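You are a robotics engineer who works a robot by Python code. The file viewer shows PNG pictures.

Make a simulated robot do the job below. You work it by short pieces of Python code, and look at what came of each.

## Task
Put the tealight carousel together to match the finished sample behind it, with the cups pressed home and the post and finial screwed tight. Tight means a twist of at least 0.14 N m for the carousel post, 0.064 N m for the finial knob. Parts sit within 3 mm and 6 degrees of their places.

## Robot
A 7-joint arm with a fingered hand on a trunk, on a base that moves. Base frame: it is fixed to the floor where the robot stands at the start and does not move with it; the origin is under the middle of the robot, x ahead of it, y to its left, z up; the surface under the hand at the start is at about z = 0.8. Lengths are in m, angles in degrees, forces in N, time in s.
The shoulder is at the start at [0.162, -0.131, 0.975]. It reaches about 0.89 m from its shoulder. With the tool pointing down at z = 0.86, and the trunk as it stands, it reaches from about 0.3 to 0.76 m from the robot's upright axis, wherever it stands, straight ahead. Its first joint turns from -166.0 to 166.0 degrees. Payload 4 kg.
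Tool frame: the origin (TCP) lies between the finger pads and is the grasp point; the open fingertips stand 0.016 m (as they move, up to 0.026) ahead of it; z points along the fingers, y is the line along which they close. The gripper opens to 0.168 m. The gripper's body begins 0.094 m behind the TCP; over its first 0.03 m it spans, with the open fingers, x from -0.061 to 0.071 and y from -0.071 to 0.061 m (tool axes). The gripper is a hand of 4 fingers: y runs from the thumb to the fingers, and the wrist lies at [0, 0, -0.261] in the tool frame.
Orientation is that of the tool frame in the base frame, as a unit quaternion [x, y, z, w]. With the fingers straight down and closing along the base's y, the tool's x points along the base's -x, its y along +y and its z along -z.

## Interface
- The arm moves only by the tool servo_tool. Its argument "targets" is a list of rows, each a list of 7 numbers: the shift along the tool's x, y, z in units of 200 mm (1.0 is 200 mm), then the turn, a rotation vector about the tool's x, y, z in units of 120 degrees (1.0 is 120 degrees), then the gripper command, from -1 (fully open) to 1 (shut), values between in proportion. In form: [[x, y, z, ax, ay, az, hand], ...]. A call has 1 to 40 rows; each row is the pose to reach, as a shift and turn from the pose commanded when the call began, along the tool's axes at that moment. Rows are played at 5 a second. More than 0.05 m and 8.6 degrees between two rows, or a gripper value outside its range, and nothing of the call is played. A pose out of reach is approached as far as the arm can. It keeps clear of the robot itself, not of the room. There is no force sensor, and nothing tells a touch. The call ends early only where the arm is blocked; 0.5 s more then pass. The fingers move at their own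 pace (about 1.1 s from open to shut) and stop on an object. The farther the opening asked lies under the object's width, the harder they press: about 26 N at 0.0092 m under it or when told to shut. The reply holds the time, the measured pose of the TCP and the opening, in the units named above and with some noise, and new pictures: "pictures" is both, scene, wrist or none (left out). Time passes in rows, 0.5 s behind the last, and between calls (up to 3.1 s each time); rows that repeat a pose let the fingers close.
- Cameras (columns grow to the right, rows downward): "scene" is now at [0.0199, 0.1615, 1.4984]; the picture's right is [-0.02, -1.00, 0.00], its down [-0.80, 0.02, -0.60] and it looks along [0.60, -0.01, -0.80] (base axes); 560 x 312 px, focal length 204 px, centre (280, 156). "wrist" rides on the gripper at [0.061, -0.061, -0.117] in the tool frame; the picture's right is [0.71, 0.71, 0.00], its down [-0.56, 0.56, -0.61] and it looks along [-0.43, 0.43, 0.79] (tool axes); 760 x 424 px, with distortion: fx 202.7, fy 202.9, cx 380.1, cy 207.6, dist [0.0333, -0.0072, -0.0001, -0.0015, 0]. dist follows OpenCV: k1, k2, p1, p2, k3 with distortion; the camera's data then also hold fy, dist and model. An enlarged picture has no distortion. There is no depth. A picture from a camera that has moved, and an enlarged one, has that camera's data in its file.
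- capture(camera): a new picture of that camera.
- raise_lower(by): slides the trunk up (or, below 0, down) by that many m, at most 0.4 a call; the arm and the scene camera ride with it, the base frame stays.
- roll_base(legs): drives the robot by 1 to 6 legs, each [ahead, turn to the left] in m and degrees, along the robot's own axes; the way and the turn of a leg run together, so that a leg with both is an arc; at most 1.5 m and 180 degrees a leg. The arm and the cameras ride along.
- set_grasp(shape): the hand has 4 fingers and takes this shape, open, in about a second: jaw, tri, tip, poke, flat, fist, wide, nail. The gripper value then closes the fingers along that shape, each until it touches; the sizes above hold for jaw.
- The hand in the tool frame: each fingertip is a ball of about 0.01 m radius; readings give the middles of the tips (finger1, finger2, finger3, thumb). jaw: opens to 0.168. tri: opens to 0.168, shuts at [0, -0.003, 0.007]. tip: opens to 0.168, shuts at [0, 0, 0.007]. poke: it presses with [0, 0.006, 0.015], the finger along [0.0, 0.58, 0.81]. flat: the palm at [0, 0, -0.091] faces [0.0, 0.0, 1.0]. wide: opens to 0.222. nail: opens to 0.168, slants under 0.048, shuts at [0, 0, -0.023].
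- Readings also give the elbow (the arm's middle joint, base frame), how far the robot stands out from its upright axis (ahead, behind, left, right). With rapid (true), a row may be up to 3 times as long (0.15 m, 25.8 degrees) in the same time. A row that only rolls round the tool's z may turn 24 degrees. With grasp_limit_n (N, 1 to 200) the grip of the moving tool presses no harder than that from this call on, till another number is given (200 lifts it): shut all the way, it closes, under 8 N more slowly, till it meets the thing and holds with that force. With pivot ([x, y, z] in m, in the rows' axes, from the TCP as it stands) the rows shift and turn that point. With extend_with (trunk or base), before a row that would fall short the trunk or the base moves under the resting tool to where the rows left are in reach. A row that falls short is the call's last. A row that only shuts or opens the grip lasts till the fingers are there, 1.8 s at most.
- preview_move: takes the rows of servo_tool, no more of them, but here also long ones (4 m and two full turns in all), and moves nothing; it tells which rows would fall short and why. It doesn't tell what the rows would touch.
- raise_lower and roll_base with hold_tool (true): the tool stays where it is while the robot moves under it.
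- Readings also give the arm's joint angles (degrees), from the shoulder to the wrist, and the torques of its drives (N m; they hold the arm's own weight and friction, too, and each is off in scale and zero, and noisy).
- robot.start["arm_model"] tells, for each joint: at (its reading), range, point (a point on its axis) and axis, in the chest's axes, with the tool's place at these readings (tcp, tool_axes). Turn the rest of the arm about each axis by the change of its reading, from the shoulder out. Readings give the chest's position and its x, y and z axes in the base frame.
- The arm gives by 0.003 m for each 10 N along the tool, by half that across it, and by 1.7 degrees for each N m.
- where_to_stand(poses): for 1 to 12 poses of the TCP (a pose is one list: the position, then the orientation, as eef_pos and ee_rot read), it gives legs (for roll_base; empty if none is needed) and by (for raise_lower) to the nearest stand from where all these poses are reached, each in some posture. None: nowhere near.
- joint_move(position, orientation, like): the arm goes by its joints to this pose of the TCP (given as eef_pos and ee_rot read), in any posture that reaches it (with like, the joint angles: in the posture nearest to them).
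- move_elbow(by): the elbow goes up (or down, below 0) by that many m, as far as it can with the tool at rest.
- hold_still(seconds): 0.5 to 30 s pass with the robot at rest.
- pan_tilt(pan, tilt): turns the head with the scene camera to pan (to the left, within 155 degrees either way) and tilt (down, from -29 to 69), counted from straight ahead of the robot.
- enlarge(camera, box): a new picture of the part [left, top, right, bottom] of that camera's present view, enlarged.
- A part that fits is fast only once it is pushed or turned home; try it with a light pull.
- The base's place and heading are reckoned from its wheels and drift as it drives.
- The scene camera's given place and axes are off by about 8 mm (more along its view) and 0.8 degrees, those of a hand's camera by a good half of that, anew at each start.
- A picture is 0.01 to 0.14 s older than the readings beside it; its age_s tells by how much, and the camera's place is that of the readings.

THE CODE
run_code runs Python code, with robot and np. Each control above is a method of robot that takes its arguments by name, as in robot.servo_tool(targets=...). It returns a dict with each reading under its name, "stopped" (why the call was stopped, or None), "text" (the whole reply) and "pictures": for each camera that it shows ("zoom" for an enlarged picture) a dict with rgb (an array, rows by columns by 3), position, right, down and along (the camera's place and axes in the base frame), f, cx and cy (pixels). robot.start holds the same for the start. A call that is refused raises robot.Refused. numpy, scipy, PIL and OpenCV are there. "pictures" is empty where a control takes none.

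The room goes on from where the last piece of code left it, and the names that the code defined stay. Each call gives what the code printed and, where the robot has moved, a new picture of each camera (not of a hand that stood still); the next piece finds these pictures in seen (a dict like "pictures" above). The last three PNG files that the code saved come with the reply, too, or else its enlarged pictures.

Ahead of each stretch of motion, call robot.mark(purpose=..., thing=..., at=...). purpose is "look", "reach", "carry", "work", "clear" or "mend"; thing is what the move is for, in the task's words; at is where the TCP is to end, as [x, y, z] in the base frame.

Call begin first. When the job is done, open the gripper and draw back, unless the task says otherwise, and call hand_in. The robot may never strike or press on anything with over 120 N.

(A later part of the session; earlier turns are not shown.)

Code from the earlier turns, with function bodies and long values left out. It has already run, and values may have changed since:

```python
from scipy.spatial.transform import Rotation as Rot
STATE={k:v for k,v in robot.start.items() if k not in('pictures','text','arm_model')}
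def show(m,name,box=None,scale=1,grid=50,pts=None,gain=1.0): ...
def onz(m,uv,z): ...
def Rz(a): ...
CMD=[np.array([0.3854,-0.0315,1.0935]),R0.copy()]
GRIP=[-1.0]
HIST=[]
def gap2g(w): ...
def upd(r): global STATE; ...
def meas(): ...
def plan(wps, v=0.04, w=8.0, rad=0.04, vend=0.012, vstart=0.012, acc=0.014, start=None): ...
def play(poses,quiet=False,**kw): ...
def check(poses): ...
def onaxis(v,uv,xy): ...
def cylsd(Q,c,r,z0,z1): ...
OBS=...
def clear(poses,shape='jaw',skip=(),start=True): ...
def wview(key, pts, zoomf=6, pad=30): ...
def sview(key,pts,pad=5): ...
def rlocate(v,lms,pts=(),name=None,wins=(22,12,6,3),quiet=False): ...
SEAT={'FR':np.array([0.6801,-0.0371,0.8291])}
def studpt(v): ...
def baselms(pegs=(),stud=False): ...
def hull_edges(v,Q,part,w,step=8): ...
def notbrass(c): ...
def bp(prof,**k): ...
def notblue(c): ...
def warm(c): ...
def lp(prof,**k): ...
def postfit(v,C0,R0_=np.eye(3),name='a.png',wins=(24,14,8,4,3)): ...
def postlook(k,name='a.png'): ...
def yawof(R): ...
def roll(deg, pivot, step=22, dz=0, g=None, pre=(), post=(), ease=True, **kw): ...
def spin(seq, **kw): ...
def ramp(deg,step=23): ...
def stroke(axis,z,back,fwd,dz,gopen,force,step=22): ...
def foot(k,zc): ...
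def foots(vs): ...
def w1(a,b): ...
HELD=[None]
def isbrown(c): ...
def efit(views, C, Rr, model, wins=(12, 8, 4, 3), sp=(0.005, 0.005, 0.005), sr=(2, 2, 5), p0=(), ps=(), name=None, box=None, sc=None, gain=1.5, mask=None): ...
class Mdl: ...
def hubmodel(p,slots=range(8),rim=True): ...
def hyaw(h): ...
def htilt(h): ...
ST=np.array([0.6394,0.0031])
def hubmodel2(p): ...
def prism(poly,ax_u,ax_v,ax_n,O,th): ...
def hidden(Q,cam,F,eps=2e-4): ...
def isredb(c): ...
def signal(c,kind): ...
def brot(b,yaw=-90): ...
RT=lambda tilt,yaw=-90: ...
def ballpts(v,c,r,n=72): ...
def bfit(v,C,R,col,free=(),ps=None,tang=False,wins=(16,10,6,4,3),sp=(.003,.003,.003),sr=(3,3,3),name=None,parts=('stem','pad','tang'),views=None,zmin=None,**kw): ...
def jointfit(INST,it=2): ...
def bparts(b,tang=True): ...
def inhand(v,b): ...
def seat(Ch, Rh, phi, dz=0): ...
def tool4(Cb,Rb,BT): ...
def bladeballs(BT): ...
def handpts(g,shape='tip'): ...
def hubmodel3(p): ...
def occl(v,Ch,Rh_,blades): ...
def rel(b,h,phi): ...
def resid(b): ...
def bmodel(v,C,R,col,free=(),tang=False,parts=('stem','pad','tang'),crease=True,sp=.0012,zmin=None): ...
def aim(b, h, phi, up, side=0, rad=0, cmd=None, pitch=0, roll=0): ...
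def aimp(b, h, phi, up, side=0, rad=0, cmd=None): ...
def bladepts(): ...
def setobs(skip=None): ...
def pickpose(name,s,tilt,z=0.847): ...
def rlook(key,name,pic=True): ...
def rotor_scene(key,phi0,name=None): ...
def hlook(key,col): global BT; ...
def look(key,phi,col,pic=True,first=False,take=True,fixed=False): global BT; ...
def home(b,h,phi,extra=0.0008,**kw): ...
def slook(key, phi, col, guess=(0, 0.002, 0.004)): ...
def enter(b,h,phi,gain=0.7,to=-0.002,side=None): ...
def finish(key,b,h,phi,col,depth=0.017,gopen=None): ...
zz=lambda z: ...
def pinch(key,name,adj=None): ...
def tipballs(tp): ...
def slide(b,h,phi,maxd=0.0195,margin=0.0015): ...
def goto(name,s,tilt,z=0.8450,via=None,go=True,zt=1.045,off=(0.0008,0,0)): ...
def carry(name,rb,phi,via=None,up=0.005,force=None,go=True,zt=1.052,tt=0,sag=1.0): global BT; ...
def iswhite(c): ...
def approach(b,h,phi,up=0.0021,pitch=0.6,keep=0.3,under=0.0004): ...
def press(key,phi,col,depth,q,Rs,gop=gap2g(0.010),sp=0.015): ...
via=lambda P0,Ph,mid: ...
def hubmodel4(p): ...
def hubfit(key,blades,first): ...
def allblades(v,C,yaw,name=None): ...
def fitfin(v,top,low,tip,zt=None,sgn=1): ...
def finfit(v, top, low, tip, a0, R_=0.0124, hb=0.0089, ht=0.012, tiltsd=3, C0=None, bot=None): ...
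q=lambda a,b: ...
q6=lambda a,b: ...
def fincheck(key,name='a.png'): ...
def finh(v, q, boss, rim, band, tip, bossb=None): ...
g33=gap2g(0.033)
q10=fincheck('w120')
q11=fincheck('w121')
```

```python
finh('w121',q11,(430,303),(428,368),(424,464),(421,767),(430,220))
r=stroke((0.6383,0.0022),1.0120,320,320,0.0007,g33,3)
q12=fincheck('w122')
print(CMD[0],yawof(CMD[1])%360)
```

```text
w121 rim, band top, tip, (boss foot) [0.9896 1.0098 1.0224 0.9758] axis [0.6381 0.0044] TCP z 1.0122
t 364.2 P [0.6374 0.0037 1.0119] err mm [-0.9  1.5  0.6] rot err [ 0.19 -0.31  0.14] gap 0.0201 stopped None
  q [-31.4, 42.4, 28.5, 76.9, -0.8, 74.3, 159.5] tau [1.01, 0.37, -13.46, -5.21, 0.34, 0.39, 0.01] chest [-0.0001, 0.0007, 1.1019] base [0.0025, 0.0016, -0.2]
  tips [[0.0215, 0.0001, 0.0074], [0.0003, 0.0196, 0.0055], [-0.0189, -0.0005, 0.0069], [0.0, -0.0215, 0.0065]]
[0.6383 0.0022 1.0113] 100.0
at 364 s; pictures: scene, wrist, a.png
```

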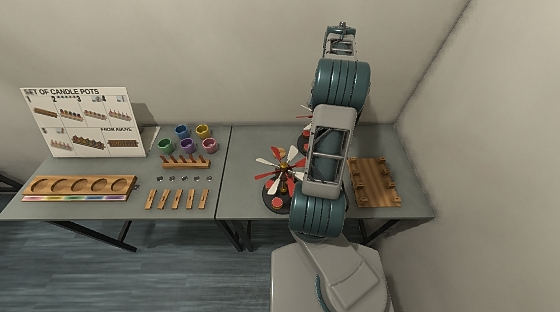

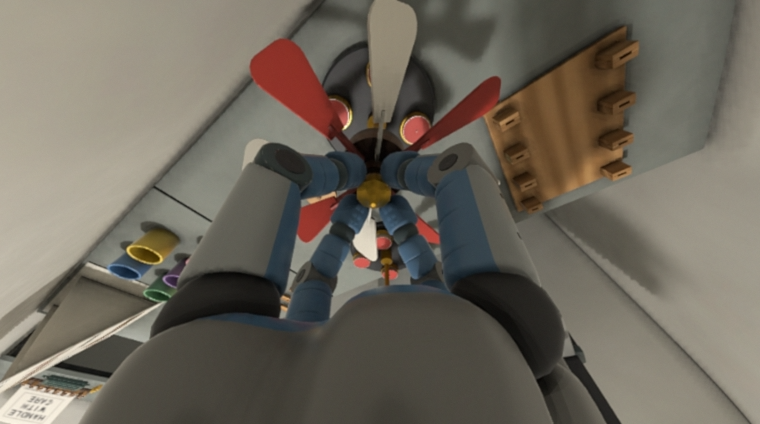

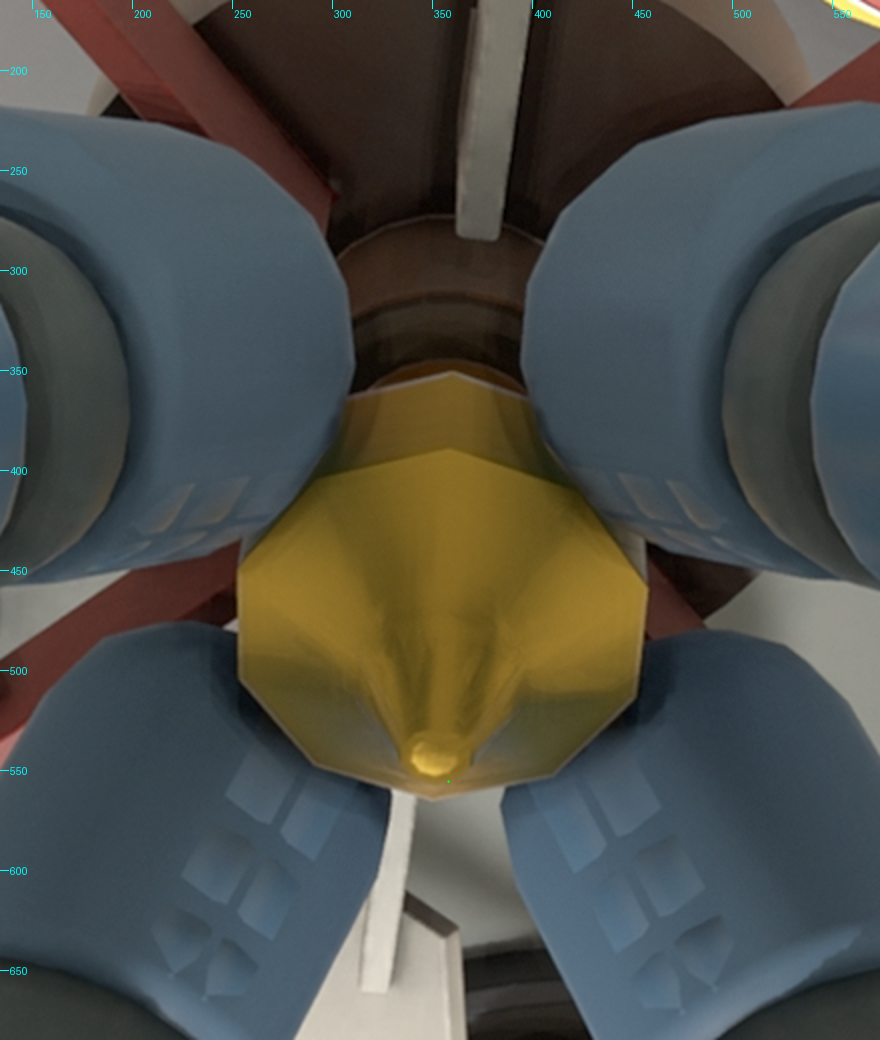

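```python
finh('w122',q12,(440,294),(442,359),(442,452),(435,754),(440,214))
def tq(n):
    T_=[STATE['joint torques']];E_=[]
    for i in range(n):
        upd(robot.hold_still(seconds=0.5));T_.append(STATE['joint torques']);E_.append(np.degrees(Rot.from_matrix(meas()[1]@CMD[1].T).as_rotvec())[2])
    T_=np.array(T_);print('J7',T_[:,6],'mean',T_[:,6].mean().round(3),'J5',T_[:,4].mean().round(3),'rot z',np.round(E_,2),'gap',STATE['finger_gap'])
tq(4)
print('earlier unloaded J7',np.mean([h['joint torques'][6] for h in HIST[-80:-8]]).round(3),np.std([h['joint torques'][6] for h in HIST[-80:-8]]).round(3))
big=[(h['time'],h['joint torques'][6],h['finger_gap']) for h in HIST if abs(h['joint torques'][6])>0.1];print(big)
```

```text
w122 rim, band top, tip, (boss foot) [0.9895 1.0095 1.022  0.9762] axis [0.6389 0.0038] TCP z 1.0119
J7 [0.01 0.02 0.05 0.06 0.03] mean 0.034 J5 0.252 rot z [ 0.39  0.39 -0.02 -0.02] gap 0.0204
earlier unloaded J7 -0.009 0.03
[(164.0, 0.2, 0.0154), (164.5, 0.19, 0.0164)]
at 366 s; pictures: scene, wrist
```

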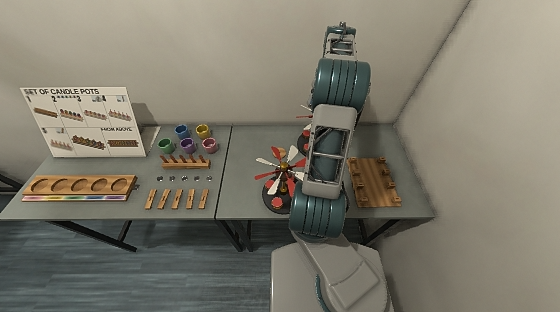

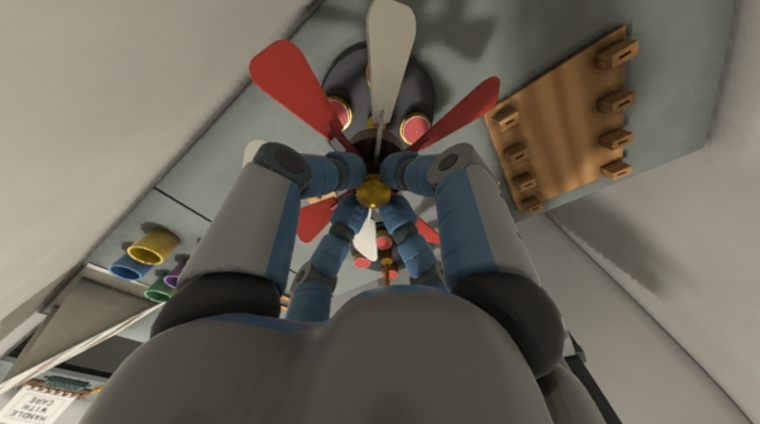

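```python
robot.mark(purpose='work',thing='finial knob',at=[0.6383,0.0022,1.0115])
r=stroke((0.6383,0.0022),1.0116,90,72,0.0002,g33,6,step=9)
tq(3)
q13=fincheck('w123')
print(CMD[0],yawof(CMD[1])%360)
```

```text
t 371.8 P [0.6372 0.0059 1.0118] err mm [-1.1  3.7  0.4] rot err [ 0.04 -0.16 -0.01] gap 0.0215 stopped None
  q [-28.2, 38.3, 27.5, 78.7, -0.6, 73.7, 142.6] tau [1.68, 1.07, -13.47, -5.75, 0.53, 0.06, 0.1] chest [-0.0003, 0.001, 1.1019] base [0.0025, 0.0016, -0.2]
  tips [[0.0209, -0.0006, 0.0053], [0.0007, 0.0194, 0.0066], [-0.018, -0.0008, 0.0061], [0.0003, -0.0197, 0.0076]]
J7 [0.1  0.12 0.15 0.13] mean 0.125 J5 0.442 rot z [0.15 0.15 0.15] gap 0.0216
[0.6383 0.0022 1.0114] 118.00000000000003
at 373 s; pictures: scene, wrist, a.png
```

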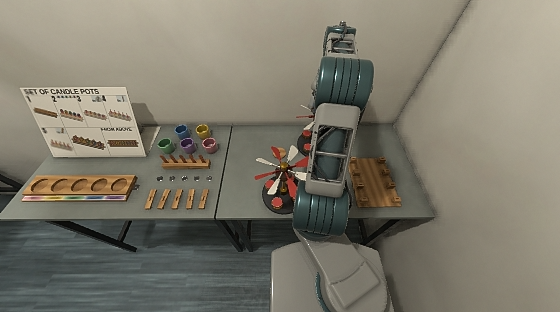

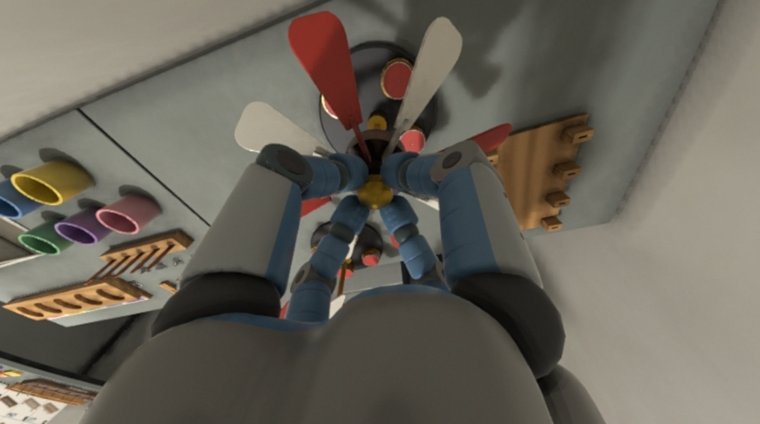

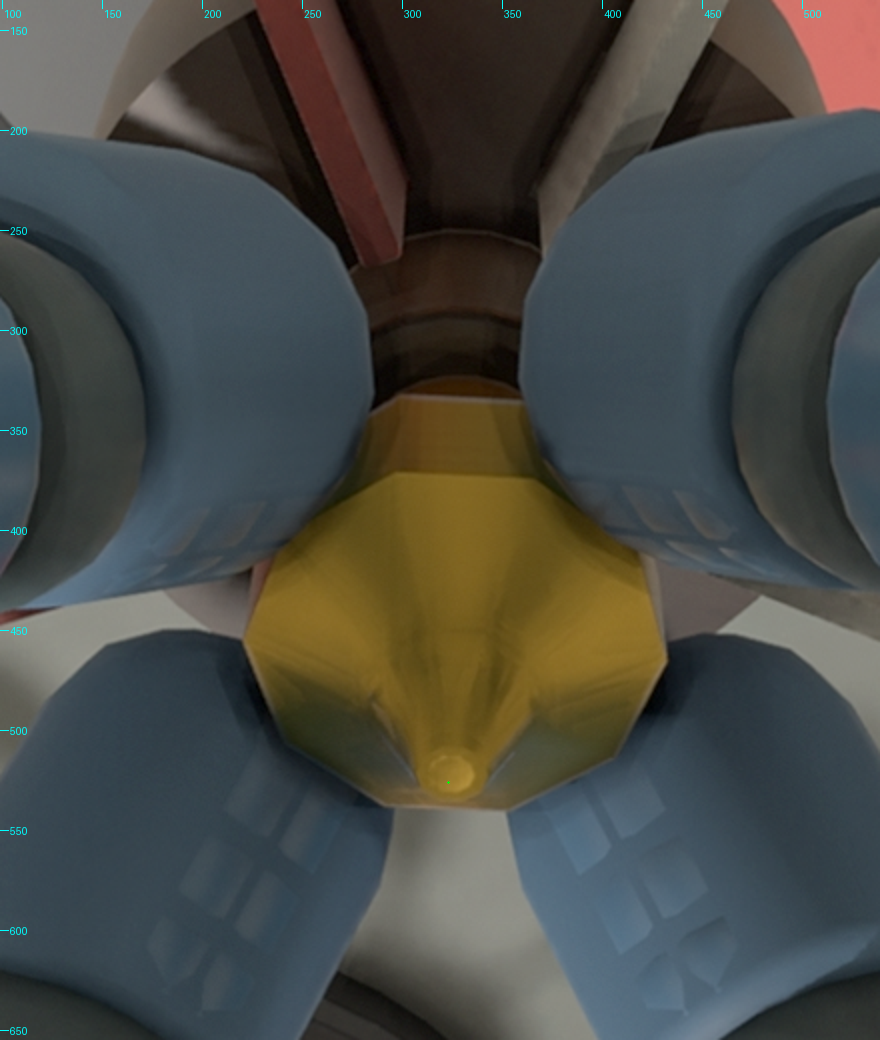

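```python
P0=CMD[0].copy();g40=gap2g(0.042)
R1=CMD[1]@Rz(-45)
ps=[(P0,CMD[1],g40)]
GR0=GRIP[0];GRIP[0]=g40
ps2=plan([((P0[0],P0[1]+0.001,1.062),None,gap2g(0.055)),((0.60,-0.07,1.07),CMD[1]@Rz(-12),gap2g(0.09)),((0.52,-0.22,1.07),R1,-1)],v=0.035,vstart=0.008,acc=0.010,rad=[0.015,0.04,0])
GRIP[0]=GR0
ok=check(ps+ps2)
OBS['finial']=lambda q:cylsd(q,np.array([.6396,.0032]),.0125,.989,1.022)
c=clear(ps+ps2,'jaw',start=False,skip=('post',))
for p in ps2: print(np.round(p[0],4),round(yawof(p[1])%360,1),round(p[2],2))
```

```text
13 rows: every row is in reach
clear: {'sample': 136, 'wall': 34, 'rack': 221, 'pots': 409, 'finial': (2, [0.64, 0.0, 1.01]), 'base': 156, 'hub': (15, [0.64, 0.0, 1.01]), 'rotor': (11, [0.64, 0.0, 1.01]), 'blades': 14442}
[0.6383 0.0024 1.0203] 118.0 0.47
[0.6383 0.0027 1.039 ] 118.0 0.42
[ 0.6333 -0.0063  1.0627] 119.5 0.29
[ 0.6174 -0.0368  1.0664] 124.6 0.12
[ 0.6013 -0.0674  1.0689] 129.6 -0.06
[ 0.585  -0.0981  1.07  ] 136.2 -0.25
[ 0.5687 -0.1287  1.07  ] 142.9 -0.43
[ 0.5534 -0.1573  1.07  ] 149.2 -0.61
[ 0.5409 -0.1808  1.07  ] 154.4 -0.76
[ 0.5312 -0.1991  1.07  ] 158.4 -0.87
[ 0.5242 -0.2121  1.07  ] 161.3 -0.95
[ 0.52 -0.22  1.07] 163.0 -1.0
at 373 s; pictures: scene, wrist
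```

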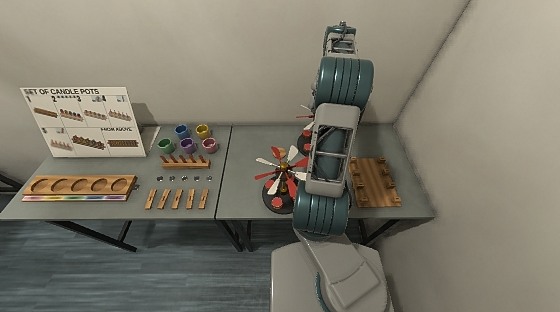

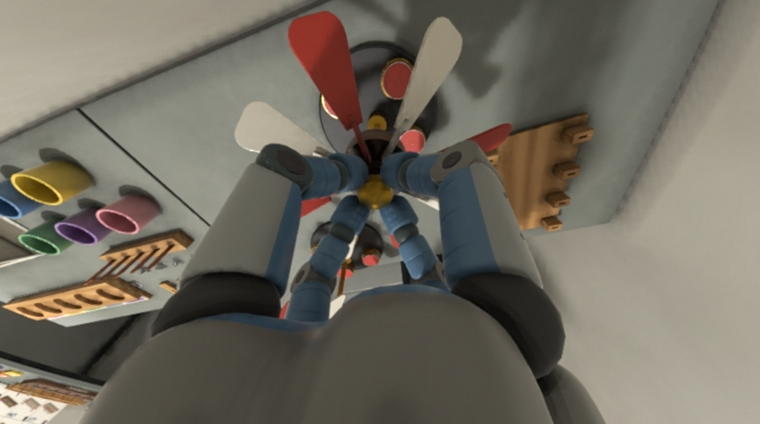

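```python
robot.mark(purpose='clear',thing='finial knob',at=[0.52,-0.22,1.07])
GRIP[0]=g40
psu=plan([((P0[0],P0[1]+0.001,1.062),None,gap2g(0.11))],v=0.025,vstart=0.008,acc=0.010)
GRIP[0]=GR0
psu=[(P,R,g40 if P[2]<1.03 else g) for P,R,g in psu]
if clear(ps+psu,'jaw',start=False,skip=('post','finial'))>0.008:
    r=play(ps+psu)
    wview('w124',[np.r_[ST,0.98]+[a,b_,0] for a in(-.09,.09) for b_ in(-.09,.09)]+[np.r_[ST,0.81]+[a,b_,0] for a in(-.07,.07) for b_ in(-.07,.07)]+[np.r_[ST,1.03]])
    rlocate('w124',baselms(),pts=[])
    allblades('w124',np.array([0.6394,0.003,0.9759]),47.5,'a.png')
```

```text
clear: {'sample': 136, 'wall': 34, 'rack': 220, 'pots': 409, 'base': 155, 'hub': (14, [0.64, 0.0, 1.01]), 'rotor': (10, [0.64, 0.0, 1.01]), 'blades': 14434}
t 375.6 P [0.6372 0.0038 1.0611] err mm [-1.1  0.6 -0.9] rot err [ 0.04 -0.16 -0.1 ] gap 0.1113 stopped None
  q [-26.0, 35.5, 25.3, 72.1, -1.0, 82.4, 143.7] tau [0.84, 0.15, -12.97, -6.28, -0.13, 0.02, 0.03] chest [-0.0002, 0.0008, 1.1019] base [0.0025, 0.0016, -0.2]
  tips [[0.0637, 0.0006, 0.0073], [0.0005, 0.064, 0.0071], [-0.0638, -0.0001, 0.0072], [-0.0001, -0.0643, 0.0069]]
w124 located [1.98 0.41 0.02] [ 0.03 -0.1  -0.01] sd [0.23 0.23 0.39] ([(13, 0.3), (31, 0.5), (2, 1.6), (1, 1.2), (44, 1.0)], [])
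0 white dir 47.5 r 15.5 top above hub face 12.7 [ 0.4  1.  -0. ] 107 98
1 red dir 47.2 r 15.2 top above hub face 12.2 [-0.7  0.9  0. ] 129 110
2 white dir 47.5 r 14.8 top above hub face 12.6 [ 0.3  1.2 -0. ] 93 93
3 red dir 47.7 r 14.6 top above hub face 12.4 [-1.3  1.2  0. ] 92 92
4 white dir 48.1 r 14.1 top above hub face 11.6 [-1.4  0.5  0. ] 130 123
5 red dir 47.6 r 14.5 top above hub face 12.0 [ 0.1  1.5 -0. ] 72 71
6 white dir 47.5 r 15.1 top above hub face 13.5 [ 0.3  1.2 -0. ] 112 112
7 red dir 47.2 r 15.6 top above hub face 13.1 [ 1.2  1.1 -0. ] 112 109
at 376 s; pictures: scene, wrist, a.png
```

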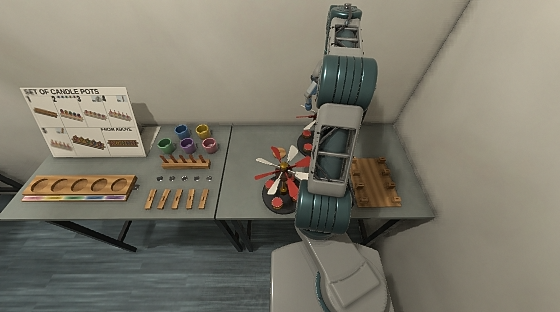

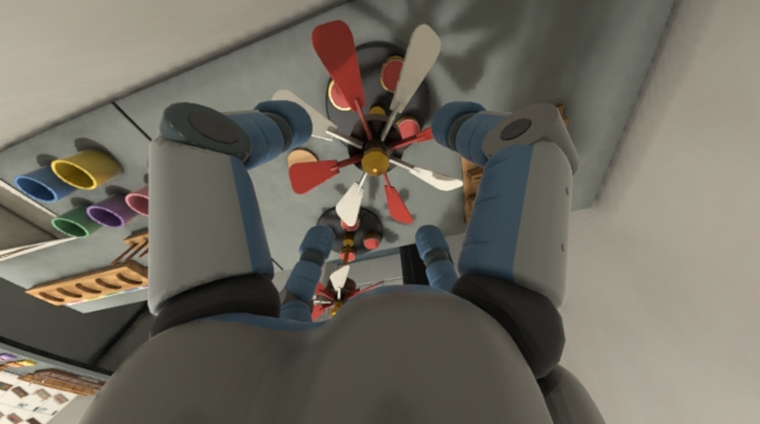

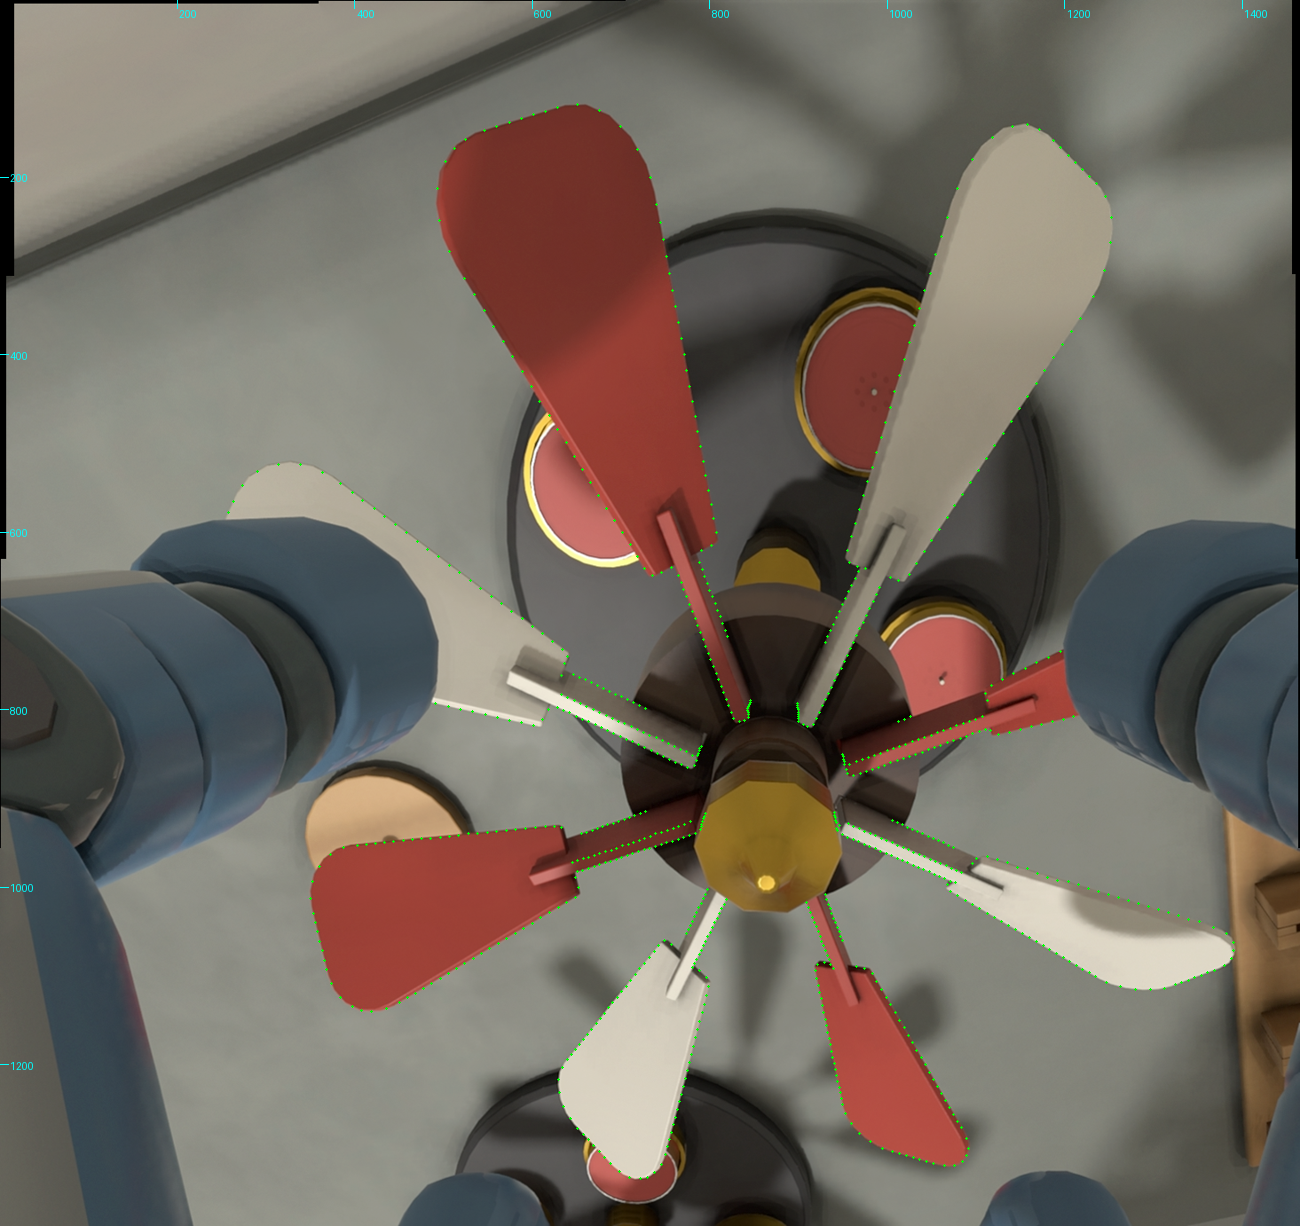

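```python
ps2=plan([((0.60,-0.07,1.07),CMD[1]@Rz(-12),gap2g(0.125)),((0.52,-0.22,1.07),CMD[1]@Rz(-45),-1)],v=0.035,vstart=0.01,acc=0.010,rad=[0.04,0])
if check(ps2) and clear(ps2,'jaw',skip=('post',))>0.015:
    robot.mark(purpose='clear',thing='tealight carousel',at=[0.52,-0.22,1.07])
    r=play(ps2)
    box=lambda c:[np.r_[c,z]+[a,b_,0] for a in(-.1,.1) for b_ in(-.1,.1) for z in(.8,1.0)]
    sview('s125',box(ST),pad=2);show('s125','a.png',scale=2.2,gain=1.2)
    sview('s125b',box(np.array([0.386,0.156])),pad=2);show('s125b','b.png',scale=1.6,gain=1.2)
```

```text
11 rows: every row is in reach
clear: {'sample': 140, 'wall': 35, 'rack': 221, 'pots': 419, 'finial': 32, 'base': 204, 'hub': 65, 'rotor': 53, 'blades': 14436}
t 378.5 P [ 0.5195 -0.2188  1.0694] err mm [-0.5  1.2 -0.6] rot err [ 0.13  0.1  -0.14] gap 0.1679 stopped None
  q [-9.6, 49.3, 13.9, 86.7, 0.2, 79.6, 67.2] tau [0.82, -0.36, -10.84, -6.38, 0.05, -0.06, -0.07] chest [0.0009, -0.0011, 1.1016] base [0.0025, 0.0016, -0.2]
  tips [[0.0931, -0.0007, 0.0074], [-0.0001, 0.094, 0.0061], [-0.0937, 0.0004, 0.007], [-0.0008, -0.0936, 0.0066]]
at 378 s; pictures: scene, wrist, a.png, b.png
```

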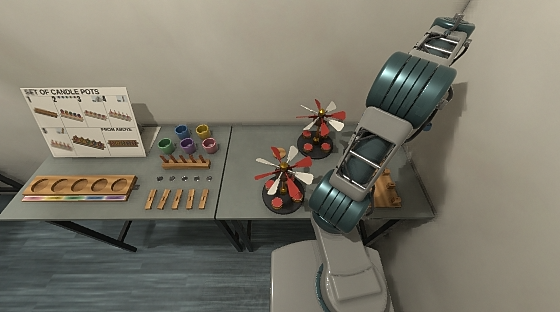

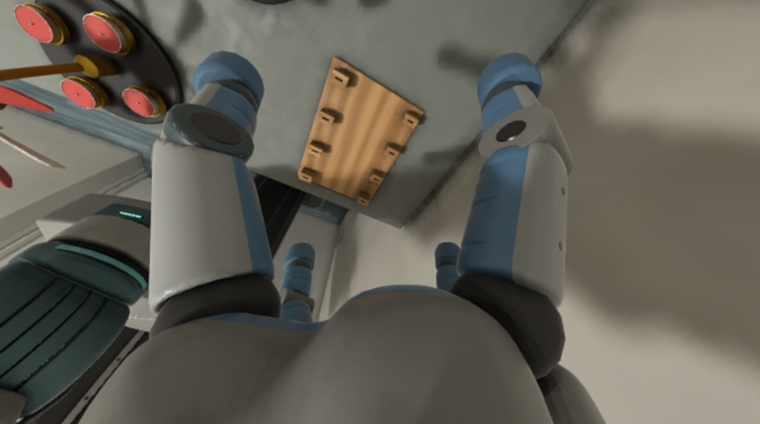

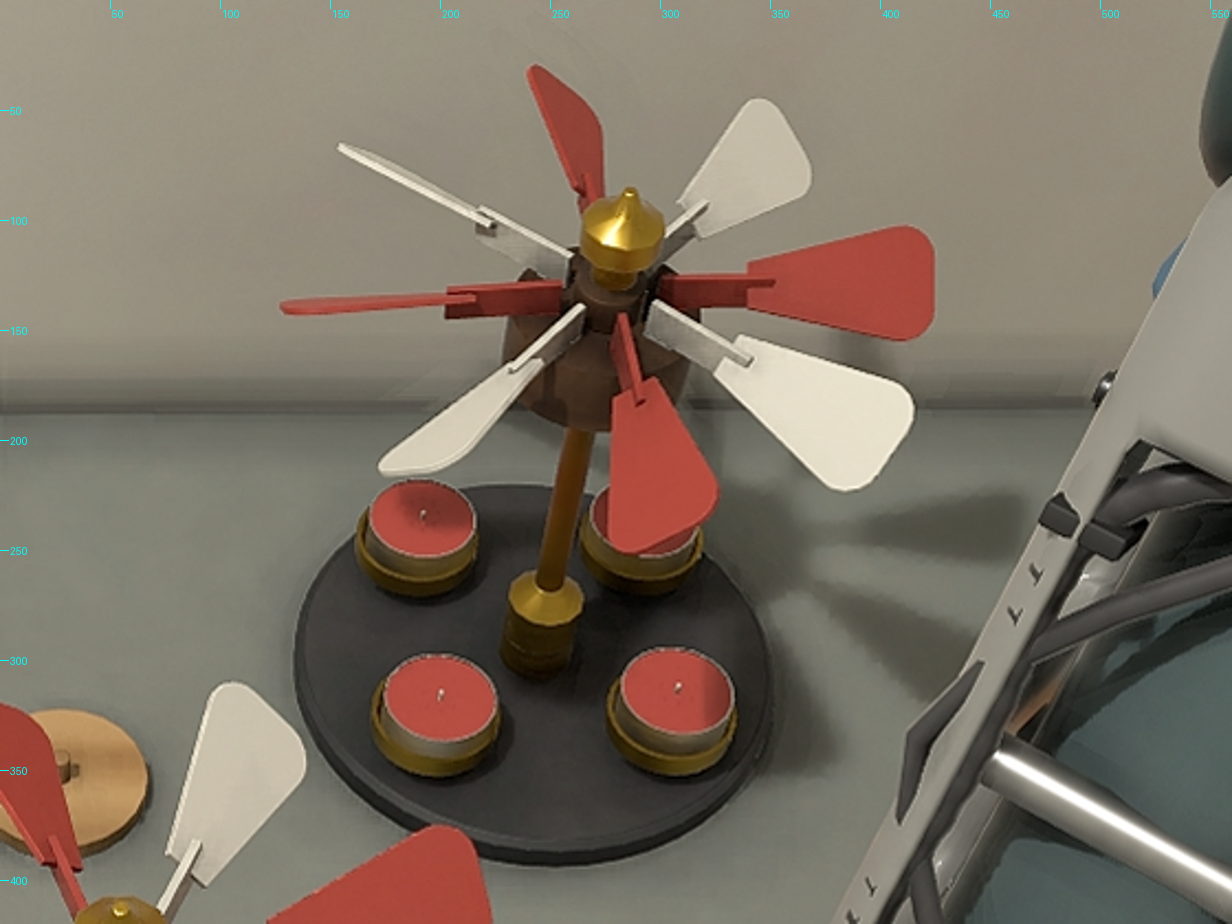

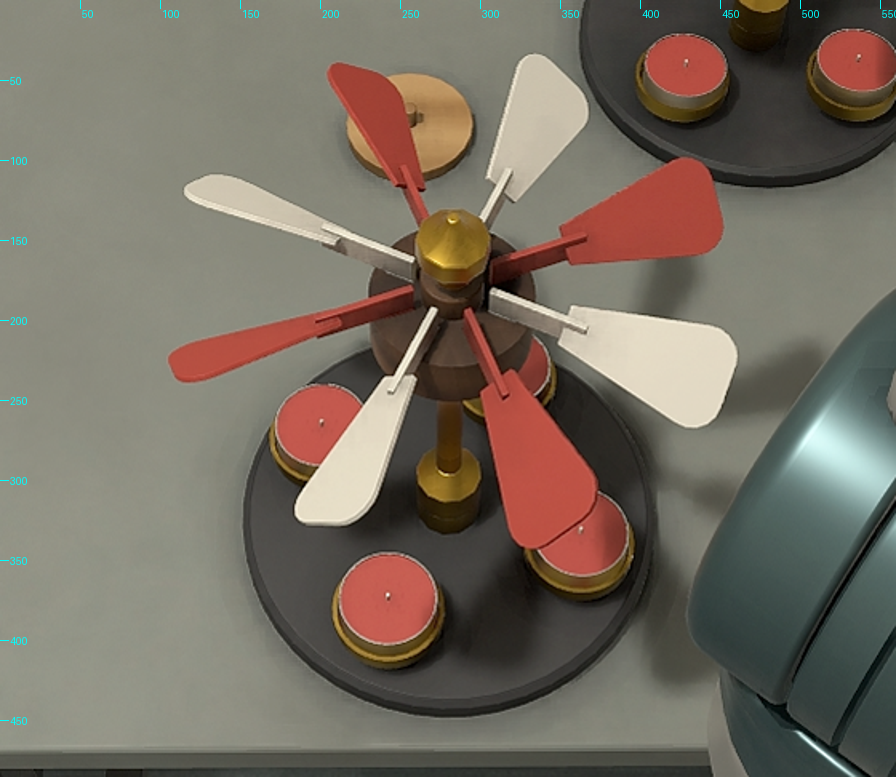

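```python
print('own finial tip',onaxis('s125',np.array([630,191])/2.2,np.array([.6396,.0032])))
print('sample finial tip',onaxis('s125b',np.array([452,217])/1.6,np.array([.386,.156])))
W=np.array([onz('s125',np.array(u)/2.2,.8295) for u in[(424,517),(441,697),(678,690)]]);print('wicks',np.round(W,4),'\nseats',{k:np.round(v,4) for k,v in SEAT.items()})
print('rotor angle',rotor_scene('s126',46.5))
Ws=np.array([onz('s125b',np.array(u)/1.6,.8295) for u in[(322,425),(388,598),(581,531)]]);print('sample wicks',np.round(Ws,4),'centre',np.round((Ws[0]+Ws[2])/2,4))
print('own centre',np.round((W[0]+W[2])/2,4))
```

```text
own finial tip (np.float64(1.0221), np.float64(-0.2))
sample finial tip (np.float64(1.0228), np.float64(0.4))
wicks [[ 0.6892  0.04    0.8295]
 [ 0.6056  0.041   0.8295]
 [ 0.6079 -0.0405  0.8295]] 
seats {'FR': array([ 0.6801, -0.0371,  0.8291]), 'FL': array([0.6801, 0.0437, 0.8291]), 'NL': array([0.5993, 0.0437, 0.8291]), 'NR': array([ 0.5993, -0.037 ,  0.8291])}
rotor angle (np.float64(48.533254156769594), np.float64(3.672222222222222))
sample wicks [[0.4151 0.208  0.8295]
 [0.3387 0.1803 0.8295]
 [0.3667 0.1034 0.8295]] centre [0.3909 0.1557 0.8295]
own centre [ 0.6486 -0.0002  0.8295]
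at 378 s; pictures: 1464_zoom.png
```

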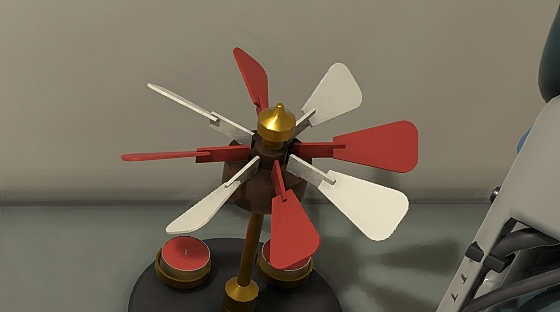

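Request:
hand_in()

```text
Handed in.
```

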